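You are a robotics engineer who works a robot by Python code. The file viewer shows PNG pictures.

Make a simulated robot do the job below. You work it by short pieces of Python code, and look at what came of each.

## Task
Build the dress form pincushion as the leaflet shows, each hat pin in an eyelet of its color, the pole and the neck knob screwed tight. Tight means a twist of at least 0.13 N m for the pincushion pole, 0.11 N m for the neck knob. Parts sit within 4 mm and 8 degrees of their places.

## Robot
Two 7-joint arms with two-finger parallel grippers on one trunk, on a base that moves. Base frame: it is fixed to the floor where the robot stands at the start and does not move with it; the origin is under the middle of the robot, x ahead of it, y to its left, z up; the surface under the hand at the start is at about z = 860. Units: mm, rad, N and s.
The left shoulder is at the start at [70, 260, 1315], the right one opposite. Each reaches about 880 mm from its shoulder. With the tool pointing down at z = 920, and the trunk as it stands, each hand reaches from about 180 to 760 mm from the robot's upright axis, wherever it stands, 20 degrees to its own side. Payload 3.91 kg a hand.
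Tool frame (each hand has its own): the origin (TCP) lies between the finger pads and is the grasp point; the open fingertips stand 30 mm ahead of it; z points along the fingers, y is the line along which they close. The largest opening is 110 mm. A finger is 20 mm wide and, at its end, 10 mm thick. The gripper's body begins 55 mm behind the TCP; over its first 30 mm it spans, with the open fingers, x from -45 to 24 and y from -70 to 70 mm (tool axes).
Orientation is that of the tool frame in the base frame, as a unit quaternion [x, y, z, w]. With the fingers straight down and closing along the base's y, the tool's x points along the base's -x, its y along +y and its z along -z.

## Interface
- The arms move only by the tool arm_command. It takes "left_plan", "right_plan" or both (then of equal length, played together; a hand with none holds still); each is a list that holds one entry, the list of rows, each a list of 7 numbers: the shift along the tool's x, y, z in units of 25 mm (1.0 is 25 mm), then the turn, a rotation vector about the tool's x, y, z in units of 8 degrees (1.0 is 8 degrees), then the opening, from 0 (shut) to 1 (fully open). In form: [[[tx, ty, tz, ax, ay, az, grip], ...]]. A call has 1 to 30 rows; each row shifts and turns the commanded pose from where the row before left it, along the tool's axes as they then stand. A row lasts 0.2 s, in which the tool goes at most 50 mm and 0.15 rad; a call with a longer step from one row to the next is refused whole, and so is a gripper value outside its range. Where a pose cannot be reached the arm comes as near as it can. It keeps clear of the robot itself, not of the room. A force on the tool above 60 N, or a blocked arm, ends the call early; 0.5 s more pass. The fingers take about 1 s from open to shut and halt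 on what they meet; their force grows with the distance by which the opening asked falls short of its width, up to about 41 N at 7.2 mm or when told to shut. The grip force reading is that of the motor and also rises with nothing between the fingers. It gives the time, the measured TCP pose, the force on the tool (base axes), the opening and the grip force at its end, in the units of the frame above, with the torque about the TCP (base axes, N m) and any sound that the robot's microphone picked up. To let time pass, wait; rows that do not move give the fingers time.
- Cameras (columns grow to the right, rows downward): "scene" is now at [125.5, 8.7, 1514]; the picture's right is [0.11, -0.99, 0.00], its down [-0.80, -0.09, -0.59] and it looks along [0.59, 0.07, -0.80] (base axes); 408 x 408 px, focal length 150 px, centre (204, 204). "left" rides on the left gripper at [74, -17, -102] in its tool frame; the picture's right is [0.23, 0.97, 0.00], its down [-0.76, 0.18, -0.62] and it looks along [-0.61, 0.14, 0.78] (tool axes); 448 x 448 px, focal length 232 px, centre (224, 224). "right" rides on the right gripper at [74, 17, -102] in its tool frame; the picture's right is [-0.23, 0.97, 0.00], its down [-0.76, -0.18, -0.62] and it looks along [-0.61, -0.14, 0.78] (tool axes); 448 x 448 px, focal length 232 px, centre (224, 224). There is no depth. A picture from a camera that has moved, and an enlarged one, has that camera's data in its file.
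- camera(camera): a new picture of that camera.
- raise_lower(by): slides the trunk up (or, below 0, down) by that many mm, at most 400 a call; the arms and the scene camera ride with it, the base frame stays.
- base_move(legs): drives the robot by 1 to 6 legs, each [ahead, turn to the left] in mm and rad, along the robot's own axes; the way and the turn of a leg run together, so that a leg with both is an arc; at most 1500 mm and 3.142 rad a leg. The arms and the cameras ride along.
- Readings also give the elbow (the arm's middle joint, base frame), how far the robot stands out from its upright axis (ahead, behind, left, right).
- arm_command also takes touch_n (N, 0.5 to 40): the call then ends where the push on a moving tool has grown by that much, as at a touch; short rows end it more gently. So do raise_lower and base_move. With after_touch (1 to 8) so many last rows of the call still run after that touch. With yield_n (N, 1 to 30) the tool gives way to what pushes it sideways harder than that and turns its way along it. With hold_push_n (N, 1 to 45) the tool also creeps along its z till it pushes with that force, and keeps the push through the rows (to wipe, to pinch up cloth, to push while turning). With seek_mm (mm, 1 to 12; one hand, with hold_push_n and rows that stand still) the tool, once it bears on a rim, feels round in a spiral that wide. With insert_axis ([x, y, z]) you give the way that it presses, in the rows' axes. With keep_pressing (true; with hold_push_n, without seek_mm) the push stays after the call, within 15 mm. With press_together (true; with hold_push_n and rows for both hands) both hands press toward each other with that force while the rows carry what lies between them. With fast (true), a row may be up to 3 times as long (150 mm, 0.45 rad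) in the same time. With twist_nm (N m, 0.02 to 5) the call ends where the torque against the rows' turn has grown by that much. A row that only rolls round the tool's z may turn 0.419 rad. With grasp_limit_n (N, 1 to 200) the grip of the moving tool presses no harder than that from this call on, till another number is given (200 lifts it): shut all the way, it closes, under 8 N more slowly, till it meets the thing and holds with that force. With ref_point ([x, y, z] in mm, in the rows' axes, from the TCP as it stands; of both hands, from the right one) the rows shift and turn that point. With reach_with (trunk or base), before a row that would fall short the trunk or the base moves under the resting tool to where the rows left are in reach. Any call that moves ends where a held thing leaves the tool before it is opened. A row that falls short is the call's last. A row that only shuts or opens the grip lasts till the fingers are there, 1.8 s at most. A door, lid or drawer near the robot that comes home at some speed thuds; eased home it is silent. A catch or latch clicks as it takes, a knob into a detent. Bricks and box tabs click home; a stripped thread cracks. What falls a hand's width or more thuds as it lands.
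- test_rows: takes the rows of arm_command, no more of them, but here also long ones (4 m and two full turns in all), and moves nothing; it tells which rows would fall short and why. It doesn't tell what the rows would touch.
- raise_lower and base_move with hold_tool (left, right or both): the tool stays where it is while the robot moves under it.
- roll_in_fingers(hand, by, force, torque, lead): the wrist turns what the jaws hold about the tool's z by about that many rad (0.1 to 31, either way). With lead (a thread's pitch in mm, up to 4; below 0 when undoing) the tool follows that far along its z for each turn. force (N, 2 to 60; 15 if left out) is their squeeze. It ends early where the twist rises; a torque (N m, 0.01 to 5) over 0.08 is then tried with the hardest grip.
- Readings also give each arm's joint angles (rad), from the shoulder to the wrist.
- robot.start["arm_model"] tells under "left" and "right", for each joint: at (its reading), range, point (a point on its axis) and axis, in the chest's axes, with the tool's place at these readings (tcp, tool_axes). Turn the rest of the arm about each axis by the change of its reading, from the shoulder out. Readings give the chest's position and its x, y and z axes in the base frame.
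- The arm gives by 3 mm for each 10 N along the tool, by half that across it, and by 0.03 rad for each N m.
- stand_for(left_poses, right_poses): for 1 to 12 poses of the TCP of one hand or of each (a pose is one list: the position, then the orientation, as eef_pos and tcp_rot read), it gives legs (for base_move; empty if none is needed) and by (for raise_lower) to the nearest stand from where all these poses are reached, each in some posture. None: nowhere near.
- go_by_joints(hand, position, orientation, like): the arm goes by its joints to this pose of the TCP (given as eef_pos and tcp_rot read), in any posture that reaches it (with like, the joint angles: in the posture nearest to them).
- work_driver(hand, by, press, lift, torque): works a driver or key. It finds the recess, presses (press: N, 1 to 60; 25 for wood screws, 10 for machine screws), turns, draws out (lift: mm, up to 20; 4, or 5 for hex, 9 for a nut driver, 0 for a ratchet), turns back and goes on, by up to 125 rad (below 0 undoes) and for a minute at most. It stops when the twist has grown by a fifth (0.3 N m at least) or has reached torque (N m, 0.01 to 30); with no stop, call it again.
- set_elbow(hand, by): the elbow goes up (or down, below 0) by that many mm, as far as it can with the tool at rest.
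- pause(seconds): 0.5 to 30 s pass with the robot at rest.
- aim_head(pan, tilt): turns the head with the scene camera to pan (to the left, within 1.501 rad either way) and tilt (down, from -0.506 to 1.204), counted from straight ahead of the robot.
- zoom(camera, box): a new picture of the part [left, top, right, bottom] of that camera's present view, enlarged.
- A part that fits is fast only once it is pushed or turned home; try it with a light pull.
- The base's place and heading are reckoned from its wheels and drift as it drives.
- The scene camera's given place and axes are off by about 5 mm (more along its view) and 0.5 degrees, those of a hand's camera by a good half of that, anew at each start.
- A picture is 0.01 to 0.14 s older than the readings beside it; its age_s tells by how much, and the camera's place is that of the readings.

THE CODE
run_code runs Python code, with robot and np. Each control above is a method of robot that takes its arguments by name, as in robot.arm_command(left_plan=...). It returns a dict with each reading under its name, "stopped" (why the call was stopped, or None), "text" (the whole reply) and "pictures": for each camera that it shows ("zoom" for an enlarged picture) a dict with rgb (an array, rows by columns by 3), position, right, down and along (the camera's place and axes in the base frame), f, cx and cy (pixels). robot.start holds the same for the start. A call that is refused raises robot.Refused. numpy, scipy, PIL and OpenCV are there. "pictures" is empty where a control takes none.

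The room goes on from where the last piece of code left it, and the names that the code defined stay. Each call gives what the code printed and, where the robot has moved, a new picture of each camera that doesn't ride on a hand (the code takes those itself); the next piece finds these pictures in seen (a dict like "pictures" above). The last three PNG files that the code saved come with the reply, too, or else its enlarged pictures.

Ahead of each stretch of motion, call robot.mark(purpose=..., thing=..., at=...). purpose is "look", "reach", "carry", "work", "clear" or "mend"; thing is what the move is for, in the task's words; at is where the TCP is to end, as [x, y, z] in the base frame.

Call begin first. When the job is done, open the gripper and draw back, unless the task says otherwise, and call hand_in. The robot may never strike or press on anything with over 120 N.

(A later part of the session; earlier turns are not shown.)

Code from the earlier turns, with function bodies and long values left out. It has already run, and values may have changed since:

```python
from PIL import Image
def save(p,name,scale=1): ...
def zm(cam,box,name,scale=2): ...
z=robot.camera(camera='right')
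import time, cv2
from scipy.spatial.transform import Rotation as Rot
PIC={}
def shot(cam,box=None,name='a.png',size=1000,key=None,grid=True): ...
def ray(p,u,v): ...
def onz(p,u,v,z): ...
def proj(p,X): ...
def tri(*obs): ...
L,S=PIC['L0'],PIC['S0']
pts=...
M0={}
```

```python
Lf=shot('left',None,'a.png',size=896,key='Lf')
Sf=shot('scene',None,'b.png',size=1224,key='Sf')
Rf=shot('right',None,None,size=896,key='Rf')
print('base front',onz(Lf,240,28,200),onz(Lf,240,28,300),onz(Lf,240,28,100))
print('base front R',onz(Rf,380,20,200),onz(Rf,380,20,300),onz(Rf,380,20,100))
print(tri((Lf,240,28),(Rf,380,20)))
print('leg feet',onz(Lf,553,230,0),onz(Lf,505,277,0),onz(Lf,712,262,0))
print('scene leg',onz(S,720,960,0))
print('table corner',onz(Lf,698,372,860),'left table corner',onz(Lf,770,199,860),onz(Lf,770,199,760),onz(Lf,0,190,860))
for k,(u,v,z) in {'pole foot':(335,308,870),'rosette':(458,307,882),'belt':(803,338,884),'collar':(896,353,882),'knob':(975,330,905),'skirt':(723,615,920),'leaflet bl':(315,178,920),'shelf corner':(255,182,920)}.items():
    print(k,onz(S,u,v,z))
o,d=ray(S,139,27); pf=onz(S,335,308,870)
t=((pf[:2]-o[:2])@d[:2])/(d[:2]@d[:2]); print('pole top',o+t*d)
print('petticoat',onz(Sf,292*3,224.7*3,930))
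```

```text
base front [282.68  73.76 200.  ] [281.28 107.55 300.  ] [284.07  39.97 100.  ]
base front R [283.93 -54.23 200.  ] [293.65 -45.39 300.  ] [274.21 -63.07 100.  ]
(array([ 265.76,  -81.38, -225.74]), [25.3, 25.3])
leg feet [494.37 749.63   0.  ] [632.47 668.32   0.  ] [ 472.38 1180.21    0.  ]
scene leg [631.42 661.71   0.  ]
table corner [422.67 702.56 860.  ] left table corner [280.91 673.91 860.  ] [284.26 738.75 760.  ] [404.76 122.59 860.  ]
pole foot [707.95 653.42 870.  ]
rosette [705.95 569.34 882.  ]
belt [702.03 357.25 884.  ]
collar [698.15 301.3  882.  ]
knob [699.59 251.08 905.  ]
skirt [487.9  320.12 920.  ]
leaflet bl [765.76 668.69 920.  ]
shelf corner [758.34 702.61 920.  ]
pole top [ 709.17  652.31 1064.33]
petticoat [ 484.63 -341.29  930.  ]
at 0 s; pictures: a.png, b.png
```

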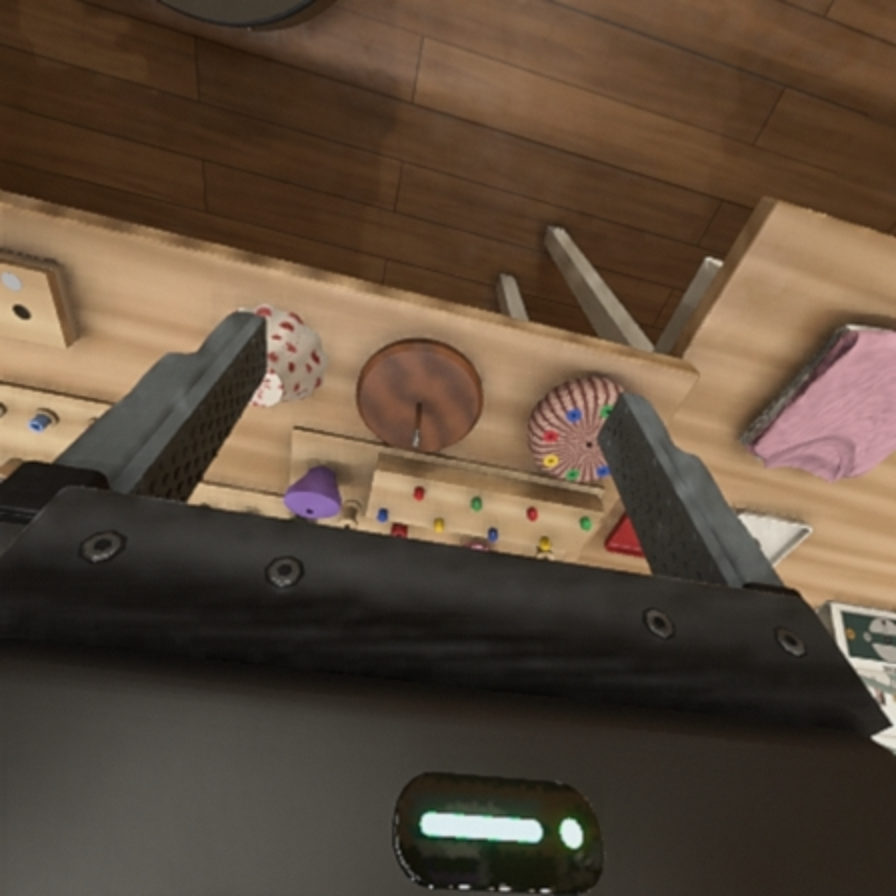

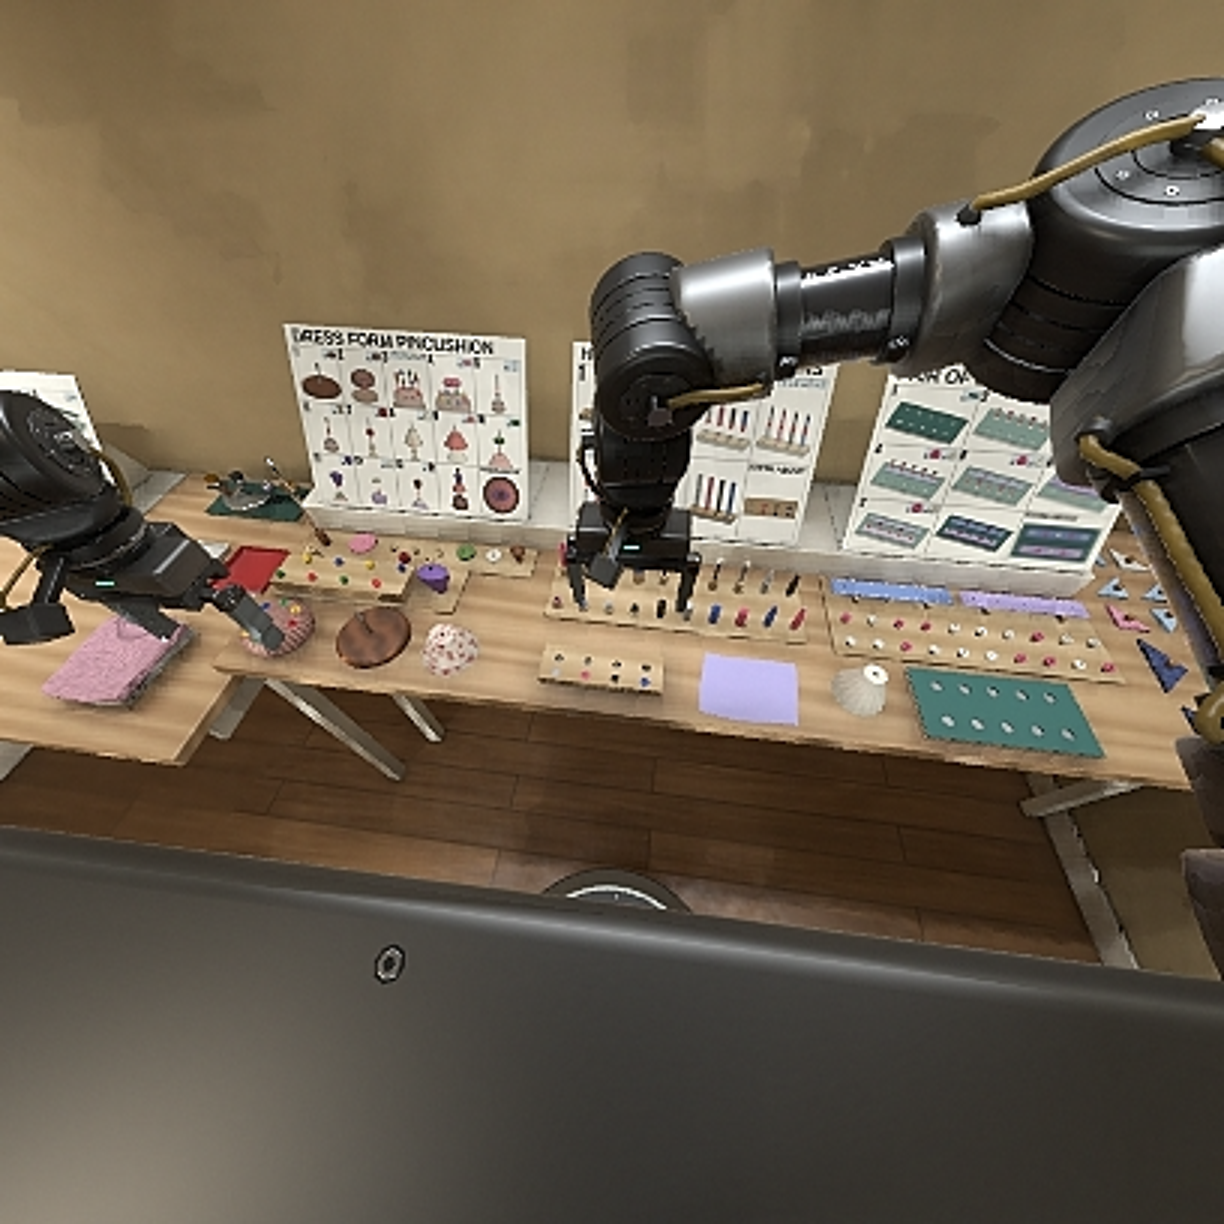

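```python
from scipy.optimize import least_squares
AM=robot.start['arm_model']
def fk(hand,q):
    m=AM[hand]; R=np.eye(3); t=np.zeros(3); pts=[]
    for i in range(7):
        a=np.array(m['axis'][i]);a/=np.linalg.norm(a); p=np.array(m['point'][i])
        pts.append(R@p+t)
        Ri=Rot.from_rotvec(a*(q[i]-m['at'][i])).as_matrix()
        t=R@(p-Ri@p)+t; R=R@Ri
    return R@np.array(m['tcp'])+t, R@np.array(m['tool_axes']).T, np.array(pts)
RD=np.diag([-1.,1.,-1.])
def ori(yaw=0,tilt=0):
    # yaw deg about world z; tilt deg: + leans the wrist toward the tool's +x (camera) side
    return Rot.from_euler('z',yaw,degrees=True).as_matrix()@RD@Rot.from_euler('y',-tilt,degrees=True).as_matrix()
def ik(hand,P,R,stand,q0=None,cz=1315.8):
    Rz=Rot.from_euler('z',stand[2]).as_matrix(); Pc=Rz.T@(np.array(P,float)-[stand[0],stand[1],cz]); Rc=Rz.T@R
    rg=np.array(AM[hand]['range']); q0=np.array(AM[hand]['at'] if q0 is None else q0)
    def f(q):
        p,r,_=fk(hand,q); return np.r_[(p-Pc)/10,Rot.from_matrix(r@Rc.T).as_rotvec()*30,(q-q0)*0.02]
    s=least_squares(f,np.clip(q0,rg[:,0]+.04,rg[:,1]-.04),bounds=(rg[:,0]+.03,rg[:,1]-.03))
    p,r,pts=fk(hand,s.x); return s.x,np.linalg.norm(p-Pc),np.degrees(Rot.from_matrix(r@Rc.T).magnitude()),Rz@pts[3]+[stand[0],stand[1],cz]
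print(ori(0,40)[:,2])
LP={'cush':([487,606,890],ori()),'base':([497,453,900],ori()),'pinB1':([621,441,925],ori()),'pinG2':([580,644,925],ori()),'ros':([706,569,895],ori()),'pole':([708,653,1050],ori()),'poleup':([708,653,1150],ori()),'top':([497,453,1200],ori()),'spool':([650,627,905],ori(0,38)),'spooltop':([497,453,1180],ori(0,38)),'belt':([702,357,895],ori()),'knob':([700,251,910],ori())}
RP={'pett':([485,-341,930],ori()),'skirt':([488,320,920],ori()),'belt':([702,357,895],ori()),'collar':([698,301,895],ori()),'knob':([700,251,910],ori()),'top':([497,453,1220],ori()),'top45':([497,453,1220],ori(45)),'hold':([497,453,885],ori(70,-50))}
for stand in [(120,330,0),(130,300,0.15)]:
    print(stand)
    for h,D in(('left',LP),('right',RP)):
        for k,(P,R) in D.items():
            q,e,a,el=ik(h,P,R,stand); print(h,k,q,round(e,1),round(a,1),el.round())
q=lambda R:list(Rot.from_matrix(R).as_quat())
print(robot.stand_for(left_poses=[list(P)+q(R) for P,R in list(LP.values())[:10]],right_poses=[list(P)+q(R) for P,R in list(RP.values())[:6]]))
```

```text
[ 0.64  0.   -0.77]
(120, 330, 0)
left cush [-1.12  2.54  0.27  2.29 -0.41 -0.24  2.82] 82.0 5.9 [ 487.  799. 1426.]
left base [-1.12  2.54  0.55  2.35 -0.52 -0.18  2.97] 152.0 14.2 [ 490.  792. 1431.]
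left pinB1 [-1.12  2.54  0.69  2.14 -0.61 -0.02  2.94] 158.5 15.2 [ 490.  789. 1434.]
left pinG2 [-1.12  2.54  0.37  2.05 -0.51 -0.04  2.76] 50.1 4.2 [ 488.  796. 1428.]
left ros [-1.12  2.54  0.5   1.89 -0.51  0.08  2.73] 140.1 11.8 [ 489.  793. 1430.]
left pole [-1.12  2.54  0.75  1.65 -0.93  0.31  2.58] 26.2 3.7 [ 491.  788. 1436.]
left poleup [-1.12  2.54  1.08  1.51 -1.34  0.37  2.43] 7.9 1.3 [ 490.  783. 1445.]
left top [-1.12  2.54  1.53  2.12 -1.44  0.52  2.97] 83.2 12.7 [ 486.  780. 1458.]
left spool [-1.12  2.54  0.21  2.13 -0.08 -0.64  2.57] 89.8 5.7 [ 487.  800. 1425.]
left spooltop [-0.79  2.54  0.77  2.48 -0.65 -0.39  2.97] 104.1 20.2 [ 434.  788. 1529.]
left belt [-1.12  2.54  0.73  2.05 -0.54  0.02  2.91] 246.8 21.4 [ 491.  788. 1435.]
left knob [-1.12  2.54  0.83  2.1  -0.53  0.02  2.97] 305.2 26.4 [ 491.  787. 1438.]
right pett [ 1.68  0.99 -2.54  2.35 -1.44 -0.82 -2.97] 171.0 34.3 [ 414. -237. 1314.]
right skirt [ 1.53 -0.07 -2.03  1.9  -1.14 -0.18 -2.78] 0.0 0.0 [ 564.  123. 1286.]
right belt [ 1.67 -0.32 -2.54  1.17 -0.62  0.38 -2.97] 26.3 5.5 [ 545.  204. 1324.]
right collar [ 1.7  -0.21 -2.54  1.32 -0.61  0.29 -2.97] 28.3 6.3 [ 556.  167. 1339.]
right knob [ 1.76 -0.12 -2.54  1.45 -0.62  0.23 -2.97] 33.4 7.8 [ 562.  133. 1360.]
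right top [ 2.13 -0.29 -1.59  1.58 -1.37  0.53 -2.79] 0.0 0.0 [ 490.  209. 1502.]
right top45 [ 2.7  -0.37 -2.26  1.8  -0.08  0.74 -2.97] 22.9 6.3 [ 354.  229. 1619.]
right hold [ 1.49 -0.37 -1.93  2.   -1.44  0.19 -2.97] 217.0 42.3 [ 530.  234. 1278.]
(130, 300, 0.15)
left cush [-1.12  2.54  0.36  2.24 -0.46 -0.18  2.69] 95.3 7.4 [ 424.  816. 1428.]
left base [-1.12  2.54  0.62  2.35 -0.55 -0.15  2.88] 168.7 15.2 [ 427.  811. 1433.]
left pinB1 [-1.12  2.54  0.74  2.15 -0.6  -0.01  2.82] 186.2 17.8 [ 428.  808. 1436.]
left pinG2 [-1.12  2.54  0.47  2.01 -0.56  0.01  2.63] 75.9 6.8 [ 426.  814. 1430.]
left ros [-1.12  2.54  0.58  1.9  -0.53  0.07  2.61] 174.6 15.1 [ 427.  812. 1432.]
left pole [-1.12  2.54  0.82  1.68 -0.9   0.27  2.49] 64.8 8.9 [ 428.  807. 1438.]
left poleup [-1.12  2.54  1.11  1.58 -1.24  0.34  2.39] 44.5 7.3 [ 428.  803. 1446.]
left top [-1.12  2.54  1.53  2.2  -1.34  0.47  2.97] 80.0 12.2 [ 425.  800. 1458.]
left spool [-1.12  2.54  0.31  2.09 -0.09 -0.53  2.44] 111.4 6.0 [ 424.  817. 1427.]
left spooltop [-0.94  2.54  1.04  2.48 -0.83 -0.39  2.97] 87.8 17.7 [ 400.  799. 1497.]
left belt [-1.12  2.54  0.77  2.09 -0.53  0.01  2.8 ] 279.4 23.9 [ 428.  808. 1436.]
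left knob [-1.12  2.54  0.87  2.16 -0.53  0.01  2.89] 337.4 28.6 [ 429.  806. 1439.]
right pett [ 1.61  1.18 -2.54  2.41 -1.44 -0.88 -2.97] 158.4 30.8 [ 449. -262. 1296.]
right skirt [ 1.52 -0.01 -2.03  1.99 -1.16 -0.23 -2.6 ] 0.0 0.0 [ 605.  142. 1282.]
right belt [ 1.66 -0.21 -2.54  1.21 -0.63  0.37 -2.97] 7.4 1.6 [ 587.  201. 1322.]
right collar [ 1.7  -0.09 -2.54  1.39 -0.62  0.26 -2.97] 10.4 2.5 [ 602.  158. 1338.]
right knob [ 1.75  0.02 -2.54  1.53 -0.63  0.19 -2.97] 16.6 4.0 [ 609.  120. 1360.]
right top [ 2.11 -0.22 -1.59  1.65 -1.38  0.51 -2.65] 0.0 0.0 [ 529.  211. 1501.]
right top45 [ 2.67 -0.37 -2.3   1.79 -0.16  0.75 -2.97] 4.7 1.4 [ 388.  236. 1613.]
right hold [ 1.82 -0.37 -2.54  1.57 -0.24  0.97 -2.97] 131.6 44.9 [ 553.  256. 1378.]
{'stopped': None, 'text': 'legs: None\nby: None', 'legs': None, 'by': None, 'pictures': {}}
at 0 s; pictures: scene
```

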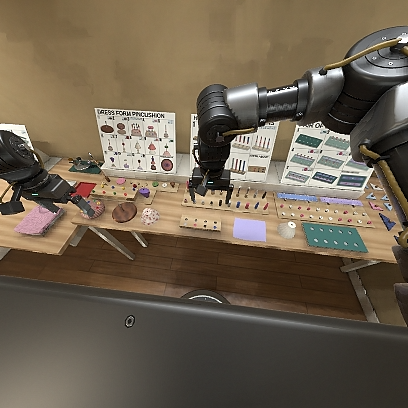

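```python
def fkJ(hand,q):
    m=AMN[hand]; R=np.eye(3); t=np.zeros(3); pts=np.zeros((7,3)); ax=np.zeros((7,3))
    for i in range(7):
        a=m['axis'][i]; p=m['point'][i]; pts[i]=R@p+t; ax[i]=R@a
        th=q[i]-m['at'][i]; K=m['K'][i]; Ri=np.eye(3)+np.sin(th)*K+(1-np.cos(th))*m['K2'][i]
        t=R@(p-Ri@p)+t; R=R@Ri
    P=R@m['tcp']+t
    J=np.vstack([np.cross(ax,P-pts).T,ax.T])
    return P,R@m['T'],pts,J
AMN={}
for h in AM:
    m=AM[h]; ax=np.array(m['axis']); ax/=np.linalg.norm(ax,axis=1)[:,None]
    K=[np.array([[0,-a[2],a[1]],[a[2],0,-a[0]],[-a[1],a[0],0]]) for a in ax]
    AMN[h]=dict(axis=ax,point=np.array(m['point']),at=np.array(m['at']),K=K,K2=[k@k for k in K],tcp=np.array(m['tcp']),T=np.array(m['tool_axes']).T,rg=np.array(m['range']))
def ik2(hand,P,R,stand,q0,cz=1315.8,it=60,center=0.0):
    Rz=Rot.from_euler('z',stand[2]).as_matrix(); Pc=Rz.T@(np.array(P,float)-[stand[0],stand[1],cz]); Rc=Rz.T@R
    rg=AMN[hand]['rg']; lo,hi=rg[:,0]+.03,rg[:,1]-.03; q=np.clip(np.array(q0,float),lo,hi); W=np.array([1/300]*3+[1]*3)
    for i in range(it):
        p,r,pts,J=fkJ(hand,q); e=np.r_[Pc-p,Rot.from_matrix(Rc@r.T).as_rotvec()]*W; J=J*W[:,None]
        if center==0 and np.linalg.norm(e)<1e-4: break
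        n=np.linalg.norm(e); 
        if n>0.5: e=e*0.5/n
        free=np.ones(7,bool)
        for _ in range(3):
            Jf=J*free; Ji=Jf.T@np.linalg.inv(Jf@Jf.T+1e-3*np.eye(6)); dq=Ji@e
            if center and i<it-10:
                g=(np.exp(-(q-lo)/0.25)-np.exp(-(hi-q)/0.25))*center*free; dq=dq+g-Ji@(Jf@g)
            bad=((q<=lo+1e-9)&(dq<0))|((q>=hi-1e-9)&(dq>0))
            if not bad.any(): break
            free&=~bad
        q=np.clip(q+dq,lo,hi)
    p,r,pts,J=fkJ(hand,q)
    return q,np.linalg.norm(p-Pc),np.degrees(Rot.from_matrix(r@Rc.T).magnitude()),Rz@pts[3]+[stand[0],stand[1],cz]
rng=np.random.default_rng(0)
def allik(hand,P,R,stand,n=14,cz=1315.8):
    rg=AMN[hand]['rg']; out=[]
    for i in range(n):
        q,e,a,el=ik2(hand,P,R,stand,rng.uniform(rg[:,0],rg[:,1]),cz,center=0.5)
        if e<1.5 and a<0.5 and all(np.abs(q-o[0]).max()>0.5 for o in out): out.append((q,min((q-rg[:,0]).min(),(rg[:,1]-q).min()),el))
    return sorted(out,key=lambda o:-o[1])
t0=time.time()
stand=(120,330,0)
for h,D in(('left',LP),('right',RP)):
    for k,(P,R) in D.items():
        o=allik(h,P,R,stand); print(h,k)
        for q,mg,el in o: print('    ',q,round(mg,2),el.round())
print(time.time()-t0)
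```

```text
left cush
     [ 1.41  0.73 -2.04  2.15 -1.13 -0.41  2.94] 0.07 [ 485.  820. 1254.]
left base
left pinB1
     [ 1.48  0.24 -1.89  1.61 -1.23 -0.1   2.94] 0.07 [ 562.  652. 1272.]
left pinG2
     [ 1.55  0.76 -2.03  1.89 -1.12 -0.16  2.67] 0.33 [ 484.  830. 1296.]
left ros
     [ 1.47  0.39 -1.99  1.26 -1.1   0.04  2.47] 0.36 [ 547.  708. 1265.]
     [ 0.52 -0.01 -0.06  1.41  0.06 -1.94  0.  ] 0.07 [ 406.  584. 1004.]
left pole
     [ 1.86  0.57 -2.15  1.47 -1.17  0.28  2.46] 0.3 [ 514.  771. 1393.]
     [ 1.87 -0.31  2.18  1.49  1.08  0.33 -2.75] 0.09 [ 547.  499. 1408.]
left poleup
     [ 2.09  0.53 -2.24  1.49 -1.22  0.47  2.46] 0.25 [ 494.  760. 1466.]
     [ 2.08 -0.29  2.22  1.51  1.11  0.52 -2.75] 0.11 [ 521.  505. 1481.]
left top
     [ 2.33  0.31 -1.96  2.3  -0.99  0.45 -2.73] 0.22 [ 466.  677. 1562.]
left spool
     [ 0.66  0.86 -1.01  1.95 -0.84 -1.01  1.94] 0.56 [ 366.  858. 1114.]
     [ 1.03  0.9  -1.56  1.96 -0.67 -0.95  2.14] 0.55 [ 411.  868. 1182.]
     [ 0.11 -0.07  0.33  1.96 -0.66 -1.38  0.33] 0.33 [261. 574. 943.]
     [ 0.1  -0.16  0.29  1.98 -0.14 -1.39 -0.2 ] 0.24 [256. 538. 946.]
     [ 1.63 -0.37  2.52  1.97  0.54 -0.92 -2.94] 0.03 [ 550.  469. 1313.]
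left spooltop
left belt
     [ 0.63 -0.24 -0.47  1.16  0.37 -1.84  0.16] 0.16 [ 427.  486. 1038.]
left knob
right pett
     [1.74 0.57 2.27 1.46 0.8  0.22 2.64] 0.3 [ 493. -156. 1348.]
     [ 1.28  1.42 -1.68  1.39 -1.17  0.03  1.55] 0.3 [ 272. -300. 1287.]
     [-0.99  1.99  0.    1.5  -0.56  0.29  1.89] 0.16 [ 335. -276. 1374.]
right skirt
     [ 1.6  -0.11 -2.13  1.91 -1.02 -0.15 -2.75] 0.26 [ 563.  137. 1311.]
right belt
     [ 1.39 -0.3  -2.    0.64 -1.2   0.18  2.58] 0.11 [ 535.  207. 1238.]
     [ 0.67 -0.34 -0.38  1.02 -0.06 -1.76  0.56] 0.07 [ 432.  205. 1057.]
right collar
     [ 0.62 -0.24 -0.46  1.18  0.32 -1.85  0.2 ] 0.16 [ 423.  172. 1034.]
right knob
     [ 1.46  0.05 -1.93  1.12 -1.19  0.06  2.66] 0.28 [ 565.   78. 1262.]
     [ 0.59 -0.16 -0.4   1.31  0.26 -1.93  0.17] 0.08 [ 421.  142. 1024.]
right top
     [ 2.39 -0.31 -1.91  1.66 -0.85  0.71 -2.6 ] 0.09 [ 437.  214. 1565.]
right top45
right hold
7.523726463317871
at 0 s; pictures: none, as the robot has not moved
```

```python
def seeds(hand):
    s=1 if hand=='left' else -1
    return [np.array([1.5,0.5,-2.0,1.8,-1.1,0.0,j7]) for j7 in(-2.2,0,2.2)]
def best(hand,P,R,stand,cz=1315.8):
    rg=AMN[hand]['rg']; b=None
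    for q0 in seeds(hand):
        q,e,a,el=ik2(hand,P,R,stand,q0,cz,it=35,center=0.4)
        if e<1.5 and a<0.5:
            mg=min((q-rg[:,0]).min(),(rg[:,1]-q).min())
            if b is None or mg>b[1]: b=(q,mg,el)
    return b
KP={'left':{'cush':[487,606,895],'base':[497,453,930],'pinB1':[621,441,935],'pinG2':[580,644,935],'ros':[706,569,895],'pole':[708,653,1050],'top':[497,453,1190],'bead':[670,464,900]},
'right':{'pett':[485,-341,930],'skirt':[488,320,920],'bod':[603,373,930],'belt':[702,357,895],'knob':[700,251,910],'top':[497,453,1190],'mid':[497,453,1060]}}
t0=time.time()
for stand in[(110,420,0),(110,370,0)]:
  print(stand)
  for h in KP:
    for k,P in KP[h].items():
        s=''
        for yaw in range(-120,121,30):
            b=best(h,P,ori(yaw),stand); s+=' %4d:'%yaw+('  --      ' if b is None else '%.2f(%4.1f)'%(b[1],b[0][6]))
        print('%5s %6s'%(h,k),s)
print(time.time()-t0)
```

```text
(110, 420, 0)
 left   cush  -120:0.39( 1.1)  -90:0.39( 1.6)  -60:0.38( 2.1)  -30:0.33( 2.7)    0:  --         30:0.40(-2.6)   60:0.39(-2.0)   90:0.39(-1.5)  120:0.39(-1.0)
 left   base  -120:0.39( 1.4)  -90:0.39( 1.9)  -60:0.38( 2.4)  -30:0.09( 2.9)    0:0.20(-2.8)   30:0.38(-2.3)   60:0.39(-1.8)   90:0.39(-1.2)  120:0.39(-0.7)
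 left  pinB1  -120:0.37( 1.0)  -90:0.37( 1.5)  -60:0.37( 2.0)  -30:0.34( 2.5)    0:0.05( 3.0)   30:0.34(-2.7)   60:0.37(-2.2)   90:0.37(-1.7)  120:0.37(-1.1)
 left  pinG2  -120:0.40( 0.8)  -90:0.39( 1.3)  -60:0.39( 1.9)  -30:0.38( 2.4)    0:0.12( 2.9)   30:0.17(-2.8)   60:0.41(-2.3)   90:0.40(-1.8)  120:0.40(-1.3)
 left    ros  -120:0.40( 0.5)  -90:0.40( 1.0)  -60:0.40( 1.6)  -30:0.39( 2.1)    0:0.33( 2.5)   30:0.09( 2.9)   60:0.40(-2.6)   90:0.41(-2.1)  120:0.40(-1.6)
 left   pole  -120:0.35( 0.5)  -90:0.35( 1.1)  -60:0.35( 1.6)  -30:0.34( 2.1)    0:0.30( 2.6)   30:0.03(-3.0)   60:0.35(-2.6)   90:0.36(-2.1)  120:0.35(-1.6)
 left    top  -120:0.41( 1.5)  -90:0.41( 2.0)  -60:0.41( 2.6)  -30:  --          0:0.34(-2.7)   30:0.41(-2.1)   60:0.41(-1.6)   90:0.41(-1.1)  120:0.41(-0.6)
 left   bead  -120:0.37( 0.7)  -90:0.37( 1.2)  -60:0.37( 1.8)  -30:0.36( 2.3)    0:0.25( 2.7)   30:0.20(-2.8)   60:0.36(-2.4)   90:0.37(-1.9)  120:0.37(-1.4)
right   pett  -120:0.16(-2.8)  -90:0.26( 2.7)  -60:0.34( 2.3)  -30:0.36( 1.8)    0:0.36( 1.2)   30:0.36( 0.7)   60:0.36( 0.2)   90:0.36(-0.3)  120:0.36(-0.8)
right  skirt  -120:0.40(-0.8)  -90:0.40(-1.3)  -60:0.40(-1.8)  -30:0.40(-2.3)    0:0.14(-2.9)   30:0.12( 2.9)   60:0.39( 2.4)   90:0.39( 1.8)  120:0.40( 1.3)
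right    bod  -120:0.40(-1.1)  -90:0.40(-1.6)  -60:0.41(-2.1)  -30:0.38(-2.6)    0:0.03(-3.0)   30:0.35( 2.6)   60:0.39( 2.1)   90:0.40( 1.5)  120:0.40( 1.0)
right   belt  -120:0.36(-1.5)  -90:0.36(-2.0)  -60:0.35(-2.5)  -30:0.13(-2.9)    0:0.28( 2.6)   30:0.36( 2.1)   60:0.36( 1.6)   90:0.36( 1.1)  120:0.36( 0.6)
right   knob  -120:0.40(-1.6)  -90:0.41(-2.1)  -60:0.40(-2.6)  -30:0.06(-2.9)    0:0.33( 2.6)   30:0.39( 2.1)   60:0.40( 1.6)   90:0.40( 1.1)  120:0.40( 0.5)
right    top  -120:0.31(-0.5)  -90:0.31(-1.1)  -60:0.31(-1.6)  -30:0.31(-2.1)    0:0.30(-2.6)   30:0.03(-3.0)   60:0.32( 2.6)   90:0.31( 2.1)  120:0.31( 1.5)
right    mid  -120:0.25(-0.6)  -90:0.25(-1.1)  -60:0.25(-1.6)  -30:0.25(-2.1)    0:0.23(-2.6)   30:  --         60:0.26( 2.6)   90:0.25( 2.1)  120:0.25( 1.5)
(110, 370, 0)
 left   cush  -120:0.38( 1.0)  -90:0.38( 1.5)  -60:0.38( 2.0)  -30:0.37( 2.5)    0:  --         30:0.30(-2.7)   60:0.38(-2.2)   90:0.38(-1.7)  120:0.38(-1.1)
 left   base  -120:0.40( 1.3)  -90:0.40( 1.8)  -60:0.39( 2.4)  -30:0.12( 2.9)    0:0.15(-2.8)   30:0.41(-2.3)   60:0.40(-1.8)   90:0.40(-1.3)  120:0.40(-0.8)
 left  pinB1  -120:0.40( 0.9)  -90:0.40( 1.5)  -60:0.40( 2.0)  -30:0.37( 2.5)    0:0.06( 2.9)   30:0.32(-2.7)   60:0.42(-2.2)   90:0.41(-1.7)  120:0.40(-1.2)
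 left  pinG2  -120:0.38( 0.7)  -90:0.38( 1.2)  -60:0.38( 1.7)  -30:0.38( 2.3)    0:0.23( 2.8)   30:0.06(-2.9)   60:0.40(-2.4)   90:0.39(-1.9)  120:0.38(-1.4)
 left    ros  -120:0.41( 0.4)  -90:0.41( 1.0)  -60:0.40( 1.5)  -30:0.40( 2.0)    0:0.35( 2.5)   30:0.12( 2.9)   60:0.37(-2.6)   90:0.42(-2.2)  120:0.41(-1.6)
 left   pole  -120:0.33( 0.4)  -90:0.33( 1.0)  -60:0.33( 1.5)  -30:0.33( 2.0)    0:0.30( 2.5)   30:0.03( 3.0)   60:0.32(-2.7)   90:0.34(-2.2)  120:0.33(-1.7)
 left    top  -120:0.31( 1.5)  -90:0.31( 2.0)  -60:0.31( 2.5)  -30:  --          0:0.29(-2.7)   30:0.31(-2.2)   60:0.31(-1.7)   90:0.31(-1.1)  120:0.31(-0.6)
 left   bead  -120:0.40( 0.7)  -90:0.40( 1.2)  -60:0.39( 1.7)  -30:0.38( 2.3)    0:0.28( 2.7)   30:0.17(-2.8)   60:0.44(-2.4)   90:0.40(-1.9)  120:0.40(-1.4)
right   pett  -120:0.27(-2.7)  -90:0.09( 2.9)  -60:0.33( 2.5)  -30:0.34( 1.9)    0:0.34( 1.4)   30:0.34( 0.9)   60:0.34( 0.4)   90:0.35(-0.1)  120:0.35(-0.7)
right  skirt  -120:0.39(-0.7)  -90:0.39(-1.2)  -60:0.39(-1.8)  -30:0.40(-2.3)    0:0.20(-2.8)   30:0.08( 2.9)   60:0.38( 2.4)   90:0.39( 1.9)  120:0.39( 1.4)
right    bod  -120:0.32(-1.1)  -90:0.32(-1.6)  -60:0.31(-2.1)  -30:0.29(-2.6)    0:0.03(-3.0)   30:0.33( 2.6)   60:0.32( 2.1)   90:0.32( 1.5)  120:0.32( 1.0)
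right   belt  -120:0.21(-1.5)  -90:0.21(-2.0)  -60:0.21(-2.5)  -30:0.15(-2.9)    0:0.22( 2.6)   30:0.22( 2.1)   60:0.22( 1.6)   90:0.21( 1.1)  120:0.22( 0.6)
right   knob  -120:0.39(-1.5)  -90:0.40(-2.0)  -60:0.41(-2.5)  -30:0.11(-2.9)    0:0.30( 2.6)   30:0.38( 2.1)   60:0.39( 1.6)   90:0.39( 1.1)  120:0.39( 0.6)
right    top  -120:0.19(-0.6)  -90:0.19(-1.1)  -60:0.19(-1.6)  -30:0.18(-2.1)    0:0.17(-2.6)   30:0.03(-3.0)   60:0.19( 2.6)   90:0.19( 2.1)  120:0.19( 1.5)
right    mid  -120:0.13(-0.6)  -90:0.13(-1.1)  -60:0.13(-1.6)  -30:0.13(-2.1)    0:0.12(-2.7)   30:0.03( 3.0)   60:0.14( 2.6)   90:0.13( 2.0)  120:0.13( 1.5)
11.430619478225708
at 0 s; pictures: none, as the robot has not moved
```

```python
robot.mark(purpose='look',thing='the way to the pincushion kit',at=[342,443,1139])
r=robot.aim_head(pan=1.35,tilt=0.55); print(r['text'])
Sl=shot('scene',None,'a.png',size=1020,key='Sl')
```

```text
time: 1.8
left_eef_pos: [341.9, 442.9, 1138.7]
left_tcp_rot: [-0.001, 1.0, 0.0, 0.0]
left_ft_force: [0.7, -0.3, 0.2]
left_moment: [0.0, -0.03, 0.01]
left_opening: 109.9
left_grasp_force: 0.0
left_joint angles: [-0.332, 2.152, 0.208, 2.358, -1.056, 0.258, 2.587]
left_elbow: [168.0, 572.3, 1507.7]
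right_eef_pos: [456.6, 19.4, 1111.7]
right_tcp_rot: [-0.001, 1.0, 0.0, 0.0]
right_ft_force: [0.2, 0.6, 0.3]
right_moment: [0.02, -0.04, 0.02]
right_opening: 110.1
right_grasp_force: 0.1
right_joint angles: [1.911, -0.047, -1.81, 1.714, -1.269, 0.3, -2.948]
right_elbow: [427.9, -211.6, 1431.2]
trunk travel left (down, up): [-825.0, 115.0]
robot x, y, heading: [2.3, -0.6, 0.004]
stands out: [501.0, 284.0, 657.0, 323.0]
chest position: [-0.8, 0.0, 1315.8]
chest axes: [[1.0, 0.0, -0.0002], [0.0, 1.0, -0.0002], [0.0002, 0.0002, 1.0]]
head pan, tilt: [1.347, 0.548]
at 2 s; pictures: scene, a.png
```

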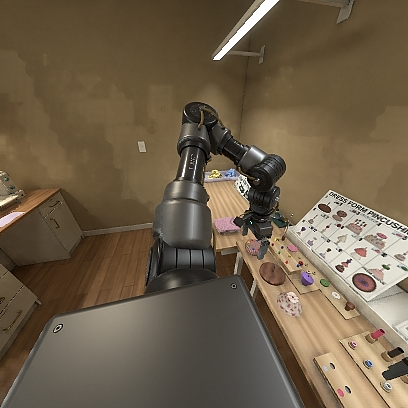

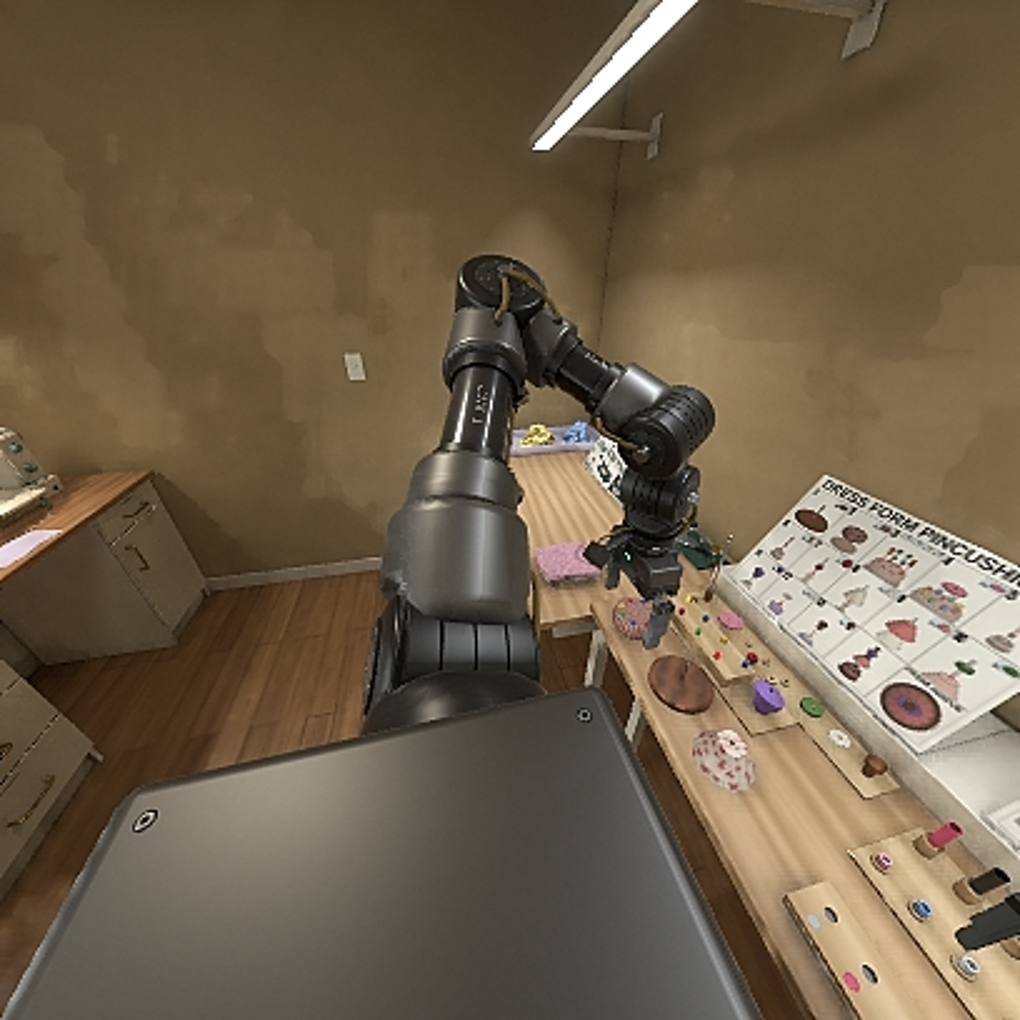

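```python
print('left wall',onz(Sl,300,578,0),'counter',onz(Sl,205,597,0),onz(Sl,100,760,0),onz(Sl,150,472,900))
yw=onz(Sl,300,578,0)[1]
o,d=ray(Sl,610,250); c=o+d*(yw-o[1])/d[1]; print('corner',c)
o,d=ray(Sl,655,135); b=o+d*(c[0]-o[0])/d[0]; print('bracket',b); print('lamp',onz(Sl,540,148,b[2]-20),onz(Sl,680,5,b[2]-20))
shot('scene',[225,190,305,270],'a.png',key='Sl_hand')
shot('scene',[240,225,370,355],'b.png',key='Sl_kit')
```

```text
left wall [-795.33 2066.07    0.  ] counter [-1287.73  2012.85     0.  ] [-1284.53  1132.86     0.  ] [-1025.01  1722.34   900.  ]
corner [1001.23 2066.07 1671.34]
bracket [1001.23 1800.67 2000.43]
lamp [ 613.15 1956.87 1980.43] [ 614.11 1067.3  1980.43]
at 2 s; pictures: a.png, b.png
```

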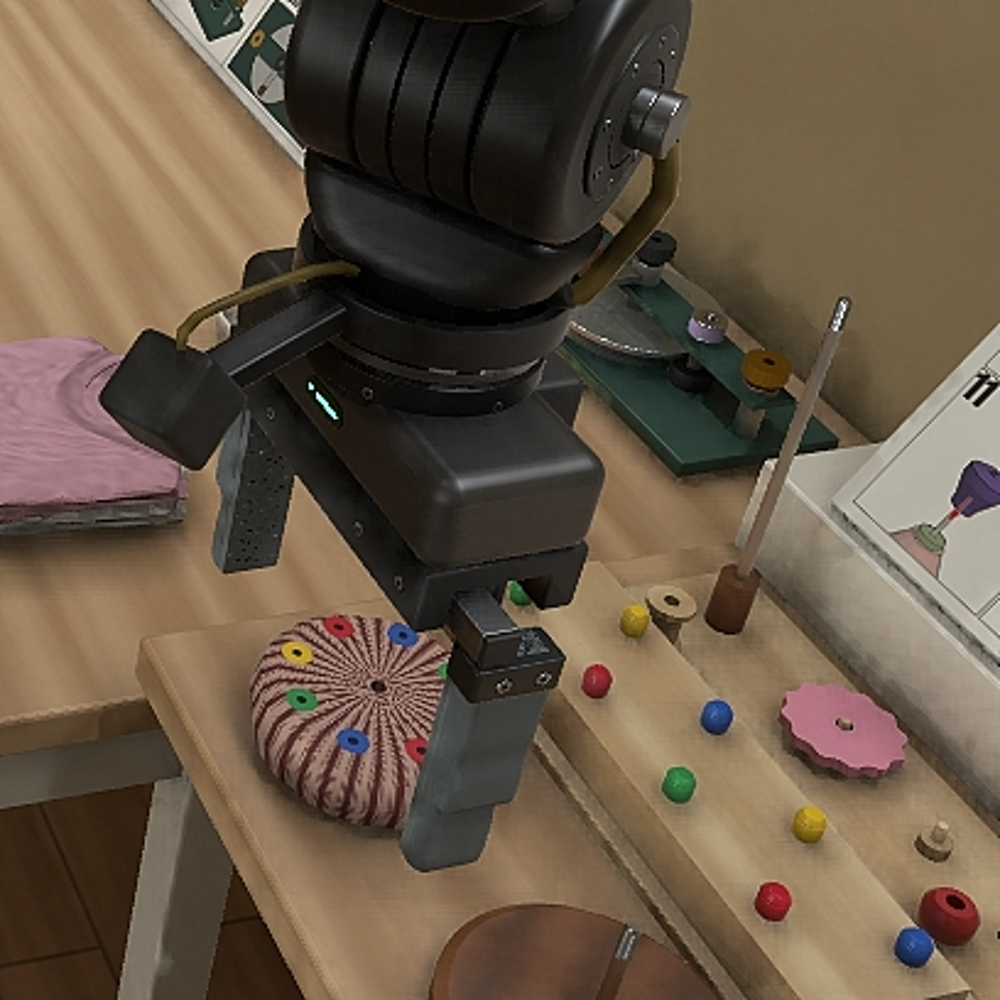

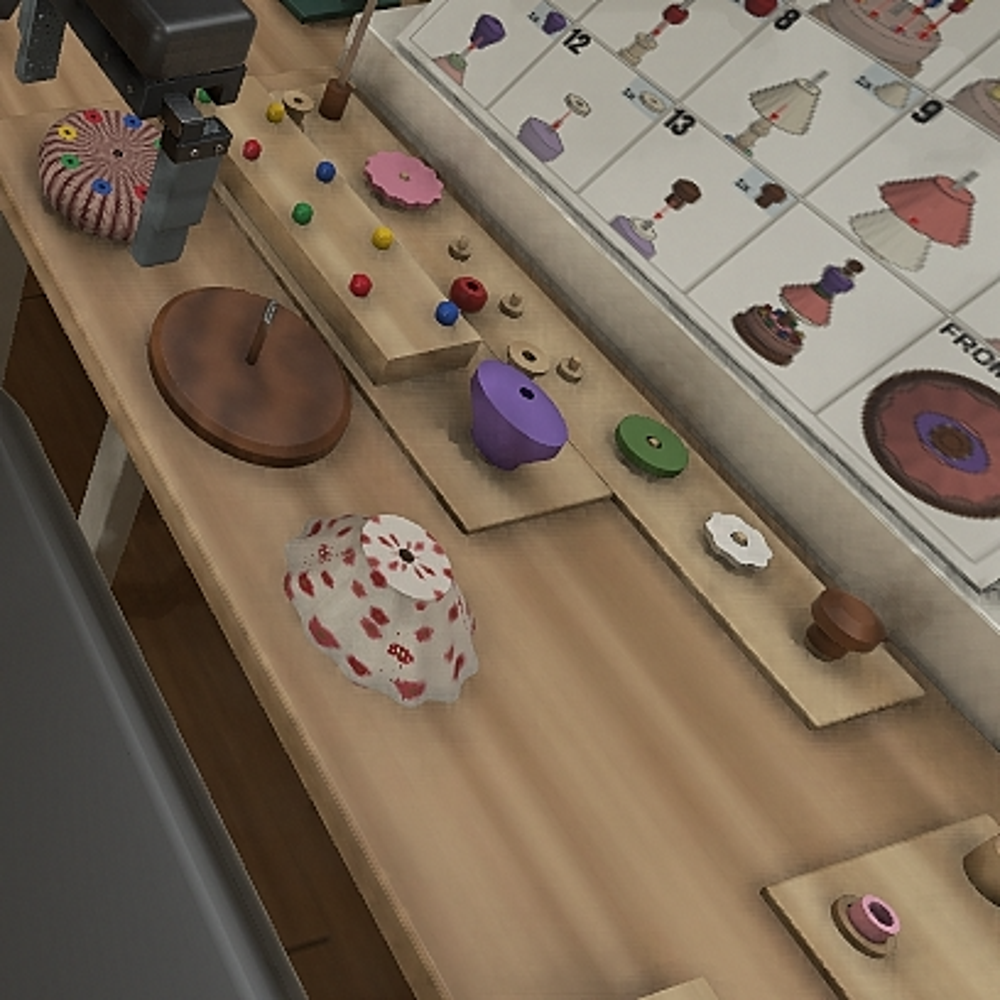

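```python
from scipy.optimize import fsolve
def f(x):
    th,Ls=x; R_=50/th
    return [2*R_*np.sin(th)+Ls*np.cos(th)-108,2*R_*(1-np.cos(th))+Ls*np.sin(th)-400]
th,Ls=fsolve(f,[1.4,330]); print(th,Ls)
robot.mark(purpose='reach',thing='stand in front of the pincushion kit',at=[452,843,1139])
r=robot.base_move(legs=[[50,float(th)],[float(Ls),0],[50,float(-th-0.004)]]); print(r['text'])
if not r['stopped']:
    robot.mark(purpose='look',thing='pincushion kit',at=[452,843,1139])
    r=robot.aim_head(pan=0.1,tilt=0.93)
```

```text
1.4542855576091893 341.546733099353
time: 11.5
left_eef_pos: [441.7, 844.5, 1138.6]
left_tcp_rot: [-0.009, 1.0, 0.0, -0.001]
left_ft_force: [-0.1, 0.7, -0.3]
left_moment: [0.0, 0.07, 0.03]
left_opening: 109.9
left_grasp_force: 0.0
left_joint angles: [-0.332, 2.152, 0.208, 2.358, -1.054, 0.258, 2.587]
left_elbow: [264.8, 969.0, 1507.1]
right_eef_pos: [562.5, 422.0, 1111.9]
right_tcp_rot: [-0.009, 1.0, 0.0, 0.001]
right_ft_force: [0.3, 0.1, 0.7]
right_moment: [-0.04, 0.01, -0.02]
right_opening: 110.1
right_grasp_force: 0.1
right_joint angles: [1.911, -0.047, -1.81, 1.714, -1.269, 0.302, -2.946]
right_elbow: [536.8, 191.7, 1435.9]
trunk travel left (down, up): [-825.0, 115.0]
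robot x, y, heading: [107.0, 395.5, 0.019]
stands out: [501.0, 284.0, 657.0, 323.0]
chest position: [107.8, 394.3, 1315.1]
chest axes: [[0.9999, 0.0169, -0.0002], [-0.0169, 0.9999, 0.0], [0.0002, 0.0, 1.0]]
head pan, tilt: [1.347, 0.548]
at 13 s; pictures: scene
```

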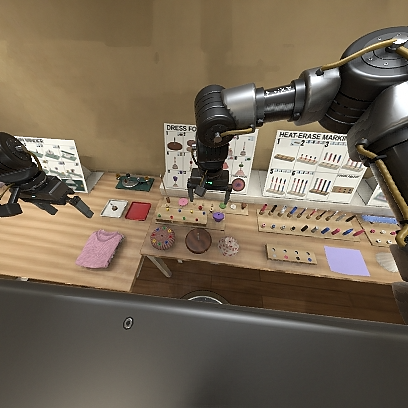

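```python
ST=r
shot('scene',[145,180,255,290],'a.png',key='S1',size=1100)
shot('right',None,'b.png',key='R1',size=1120)
shot('left',None,'c.png',key='L1',size=1120)
```

```text
at 13 s; pictures: a.png, b.png, c.png
```

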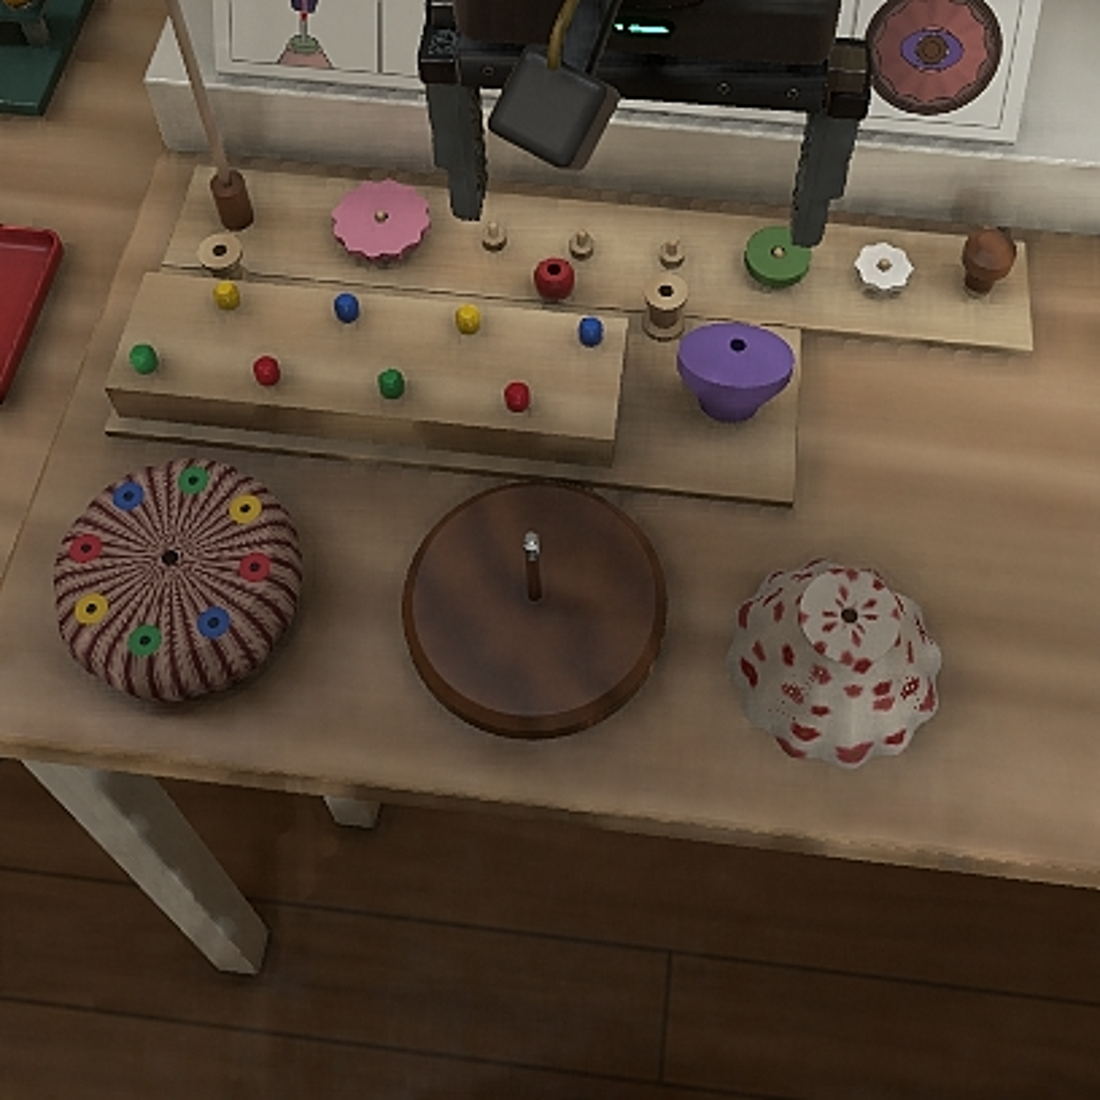

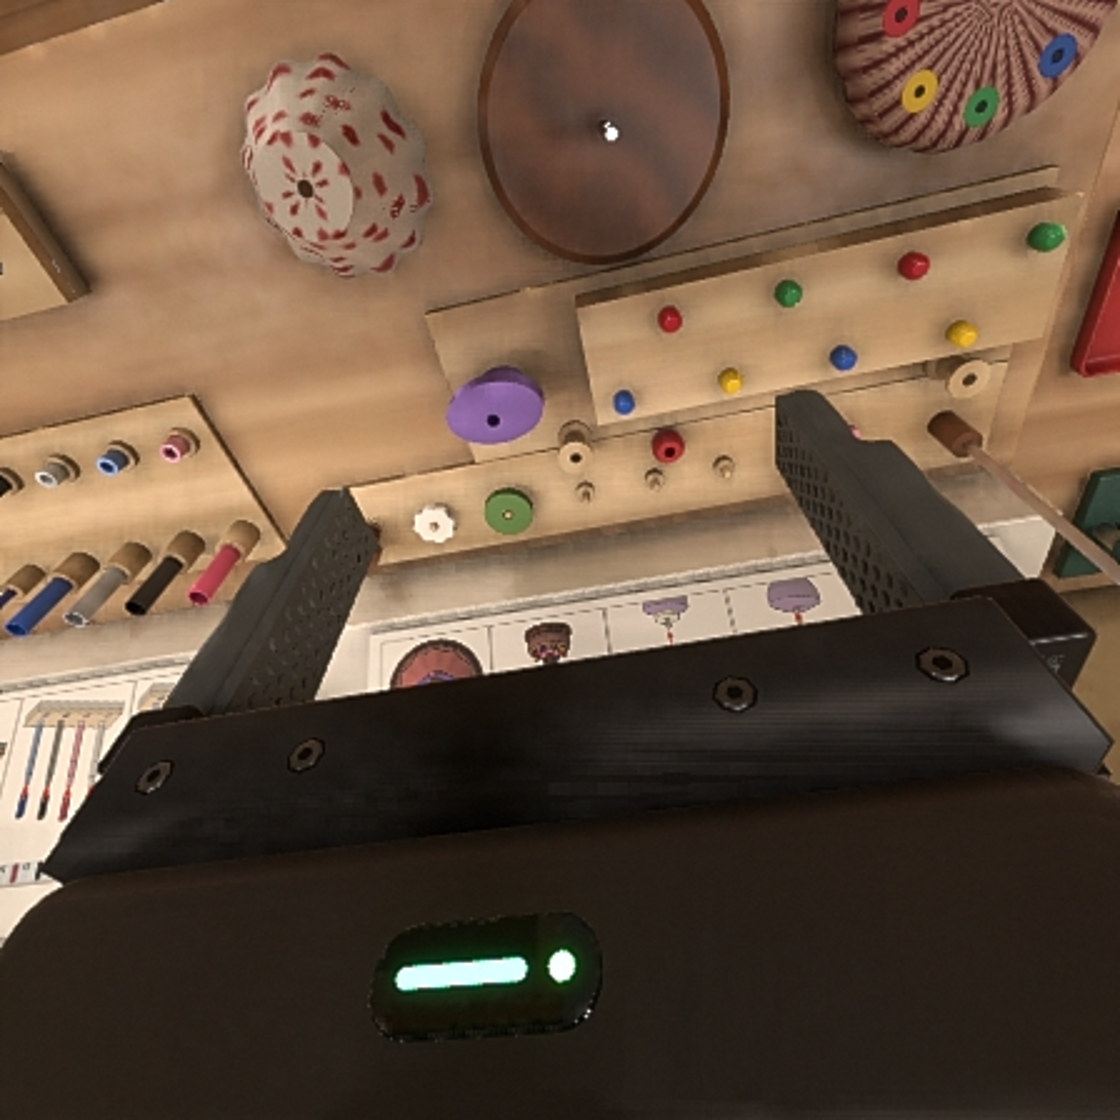

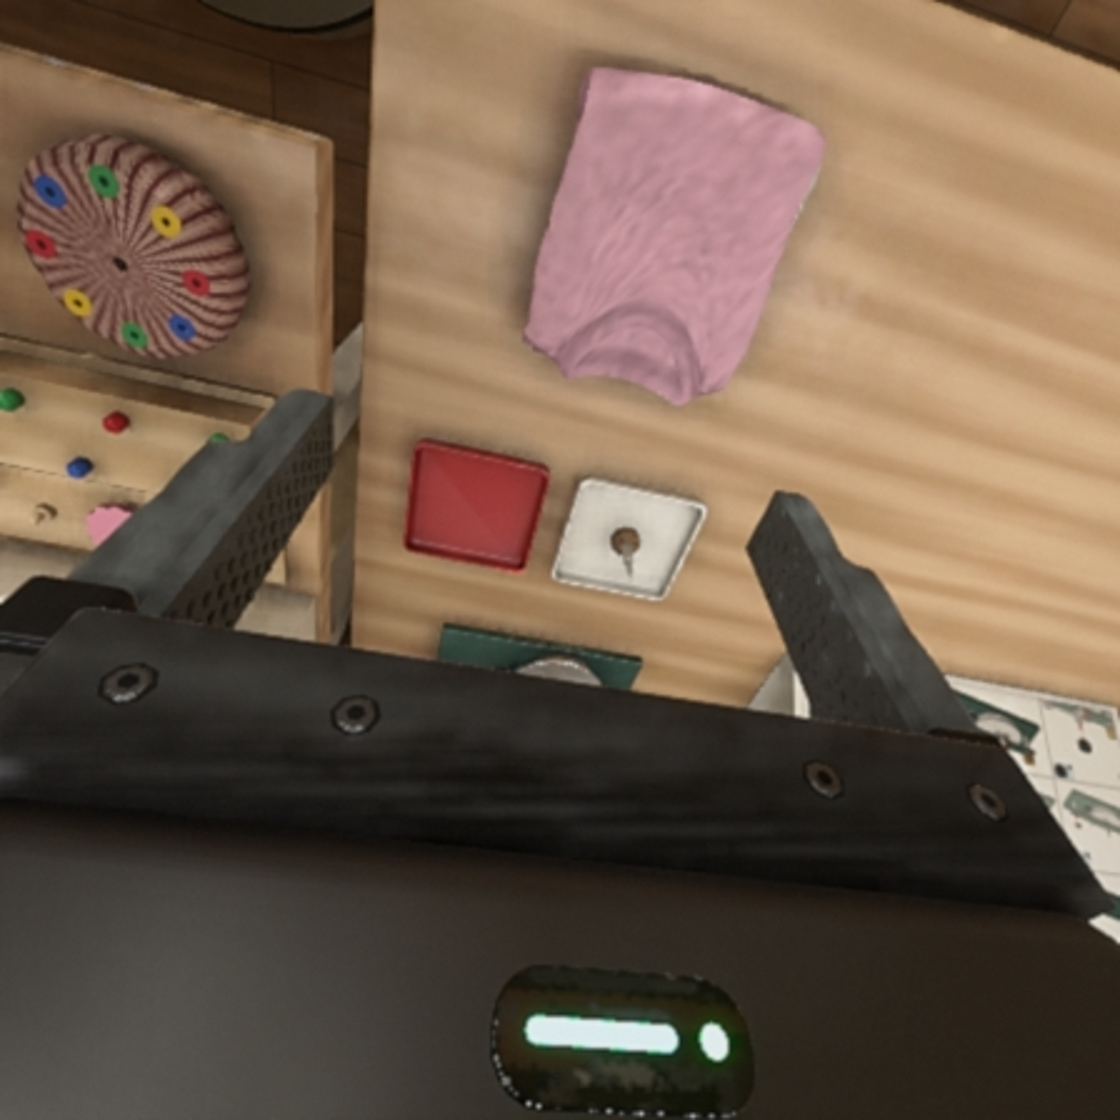

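```python
np.set_printoptions(precision=4,suppress=True,linewidth=170)
def tcp(r,h): return np.array(r[h+'_eef_pos'],float),Rot.from_quat(r[h+'_tcp_rot']).as_matrix()
def camR(p): return np.array([p['right'],p['down'],p['along']],float).T
for r_,ks in((robot.start,('Lf','Rf')),(ST,('L1','R1'))):
    for h,k in zip(('left','right'),ks):
        P,R=tcp(r_,h); p=PIC[k]; print(h,r_[h+'_tcp_rot'],R.T@(p['position']-P)); print((R.T@camR(p)).T.ravel(), p['f'],p['cx'],p['cy'])
z=robot.camera(camera='left'); print(z.keys()); print(z['text'])
np.set_printoptions(precision=2,suppress=True,linewidth=170)
```

```text
left [-0.001, 1.0, 0.0, 0.0] [  73.8337  -16.7524 -103.6   ]
[ 0.2276  0.9738 -0.001  -0.762   0.1774 -0.6229 -0.6064  0.1425  0.7823] 463.4 448.0 448.0
right [-0.001, 1.0, 0.0, 0.0] [  73.9677   16.248  -103.4   ]
[-0.2288  0.9734  0.0002 -0.7622 -0.1792 -0.6219 -0.6054 -0.1424  0.783 ] 463.4 448.0 448.0
left [-0.009, 1.0, 0.0, -0.001] [  74.8514  -18.5576 -102.5508]
[ 0.2267  0.9739  0.0006 -0.7611  0.1775 -0.6239 -0.6077  0.1411  0.7815] 579.25 560.0 560.0
right [-0.009, 1.0, 0.0, 0.001] [  74.082    17.8381 -104.5487]
[-0.2272  0.9739  0.0027 -0.7632 -0.1763 -0.6217 -0.605  -0.1434  0.7832] 579.25 560.0 560.0
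dict_keys(['stopped', 'text', 'taken', 'pictures'])
taken
at 13 s; pictures: none, as the robot has not moved
```

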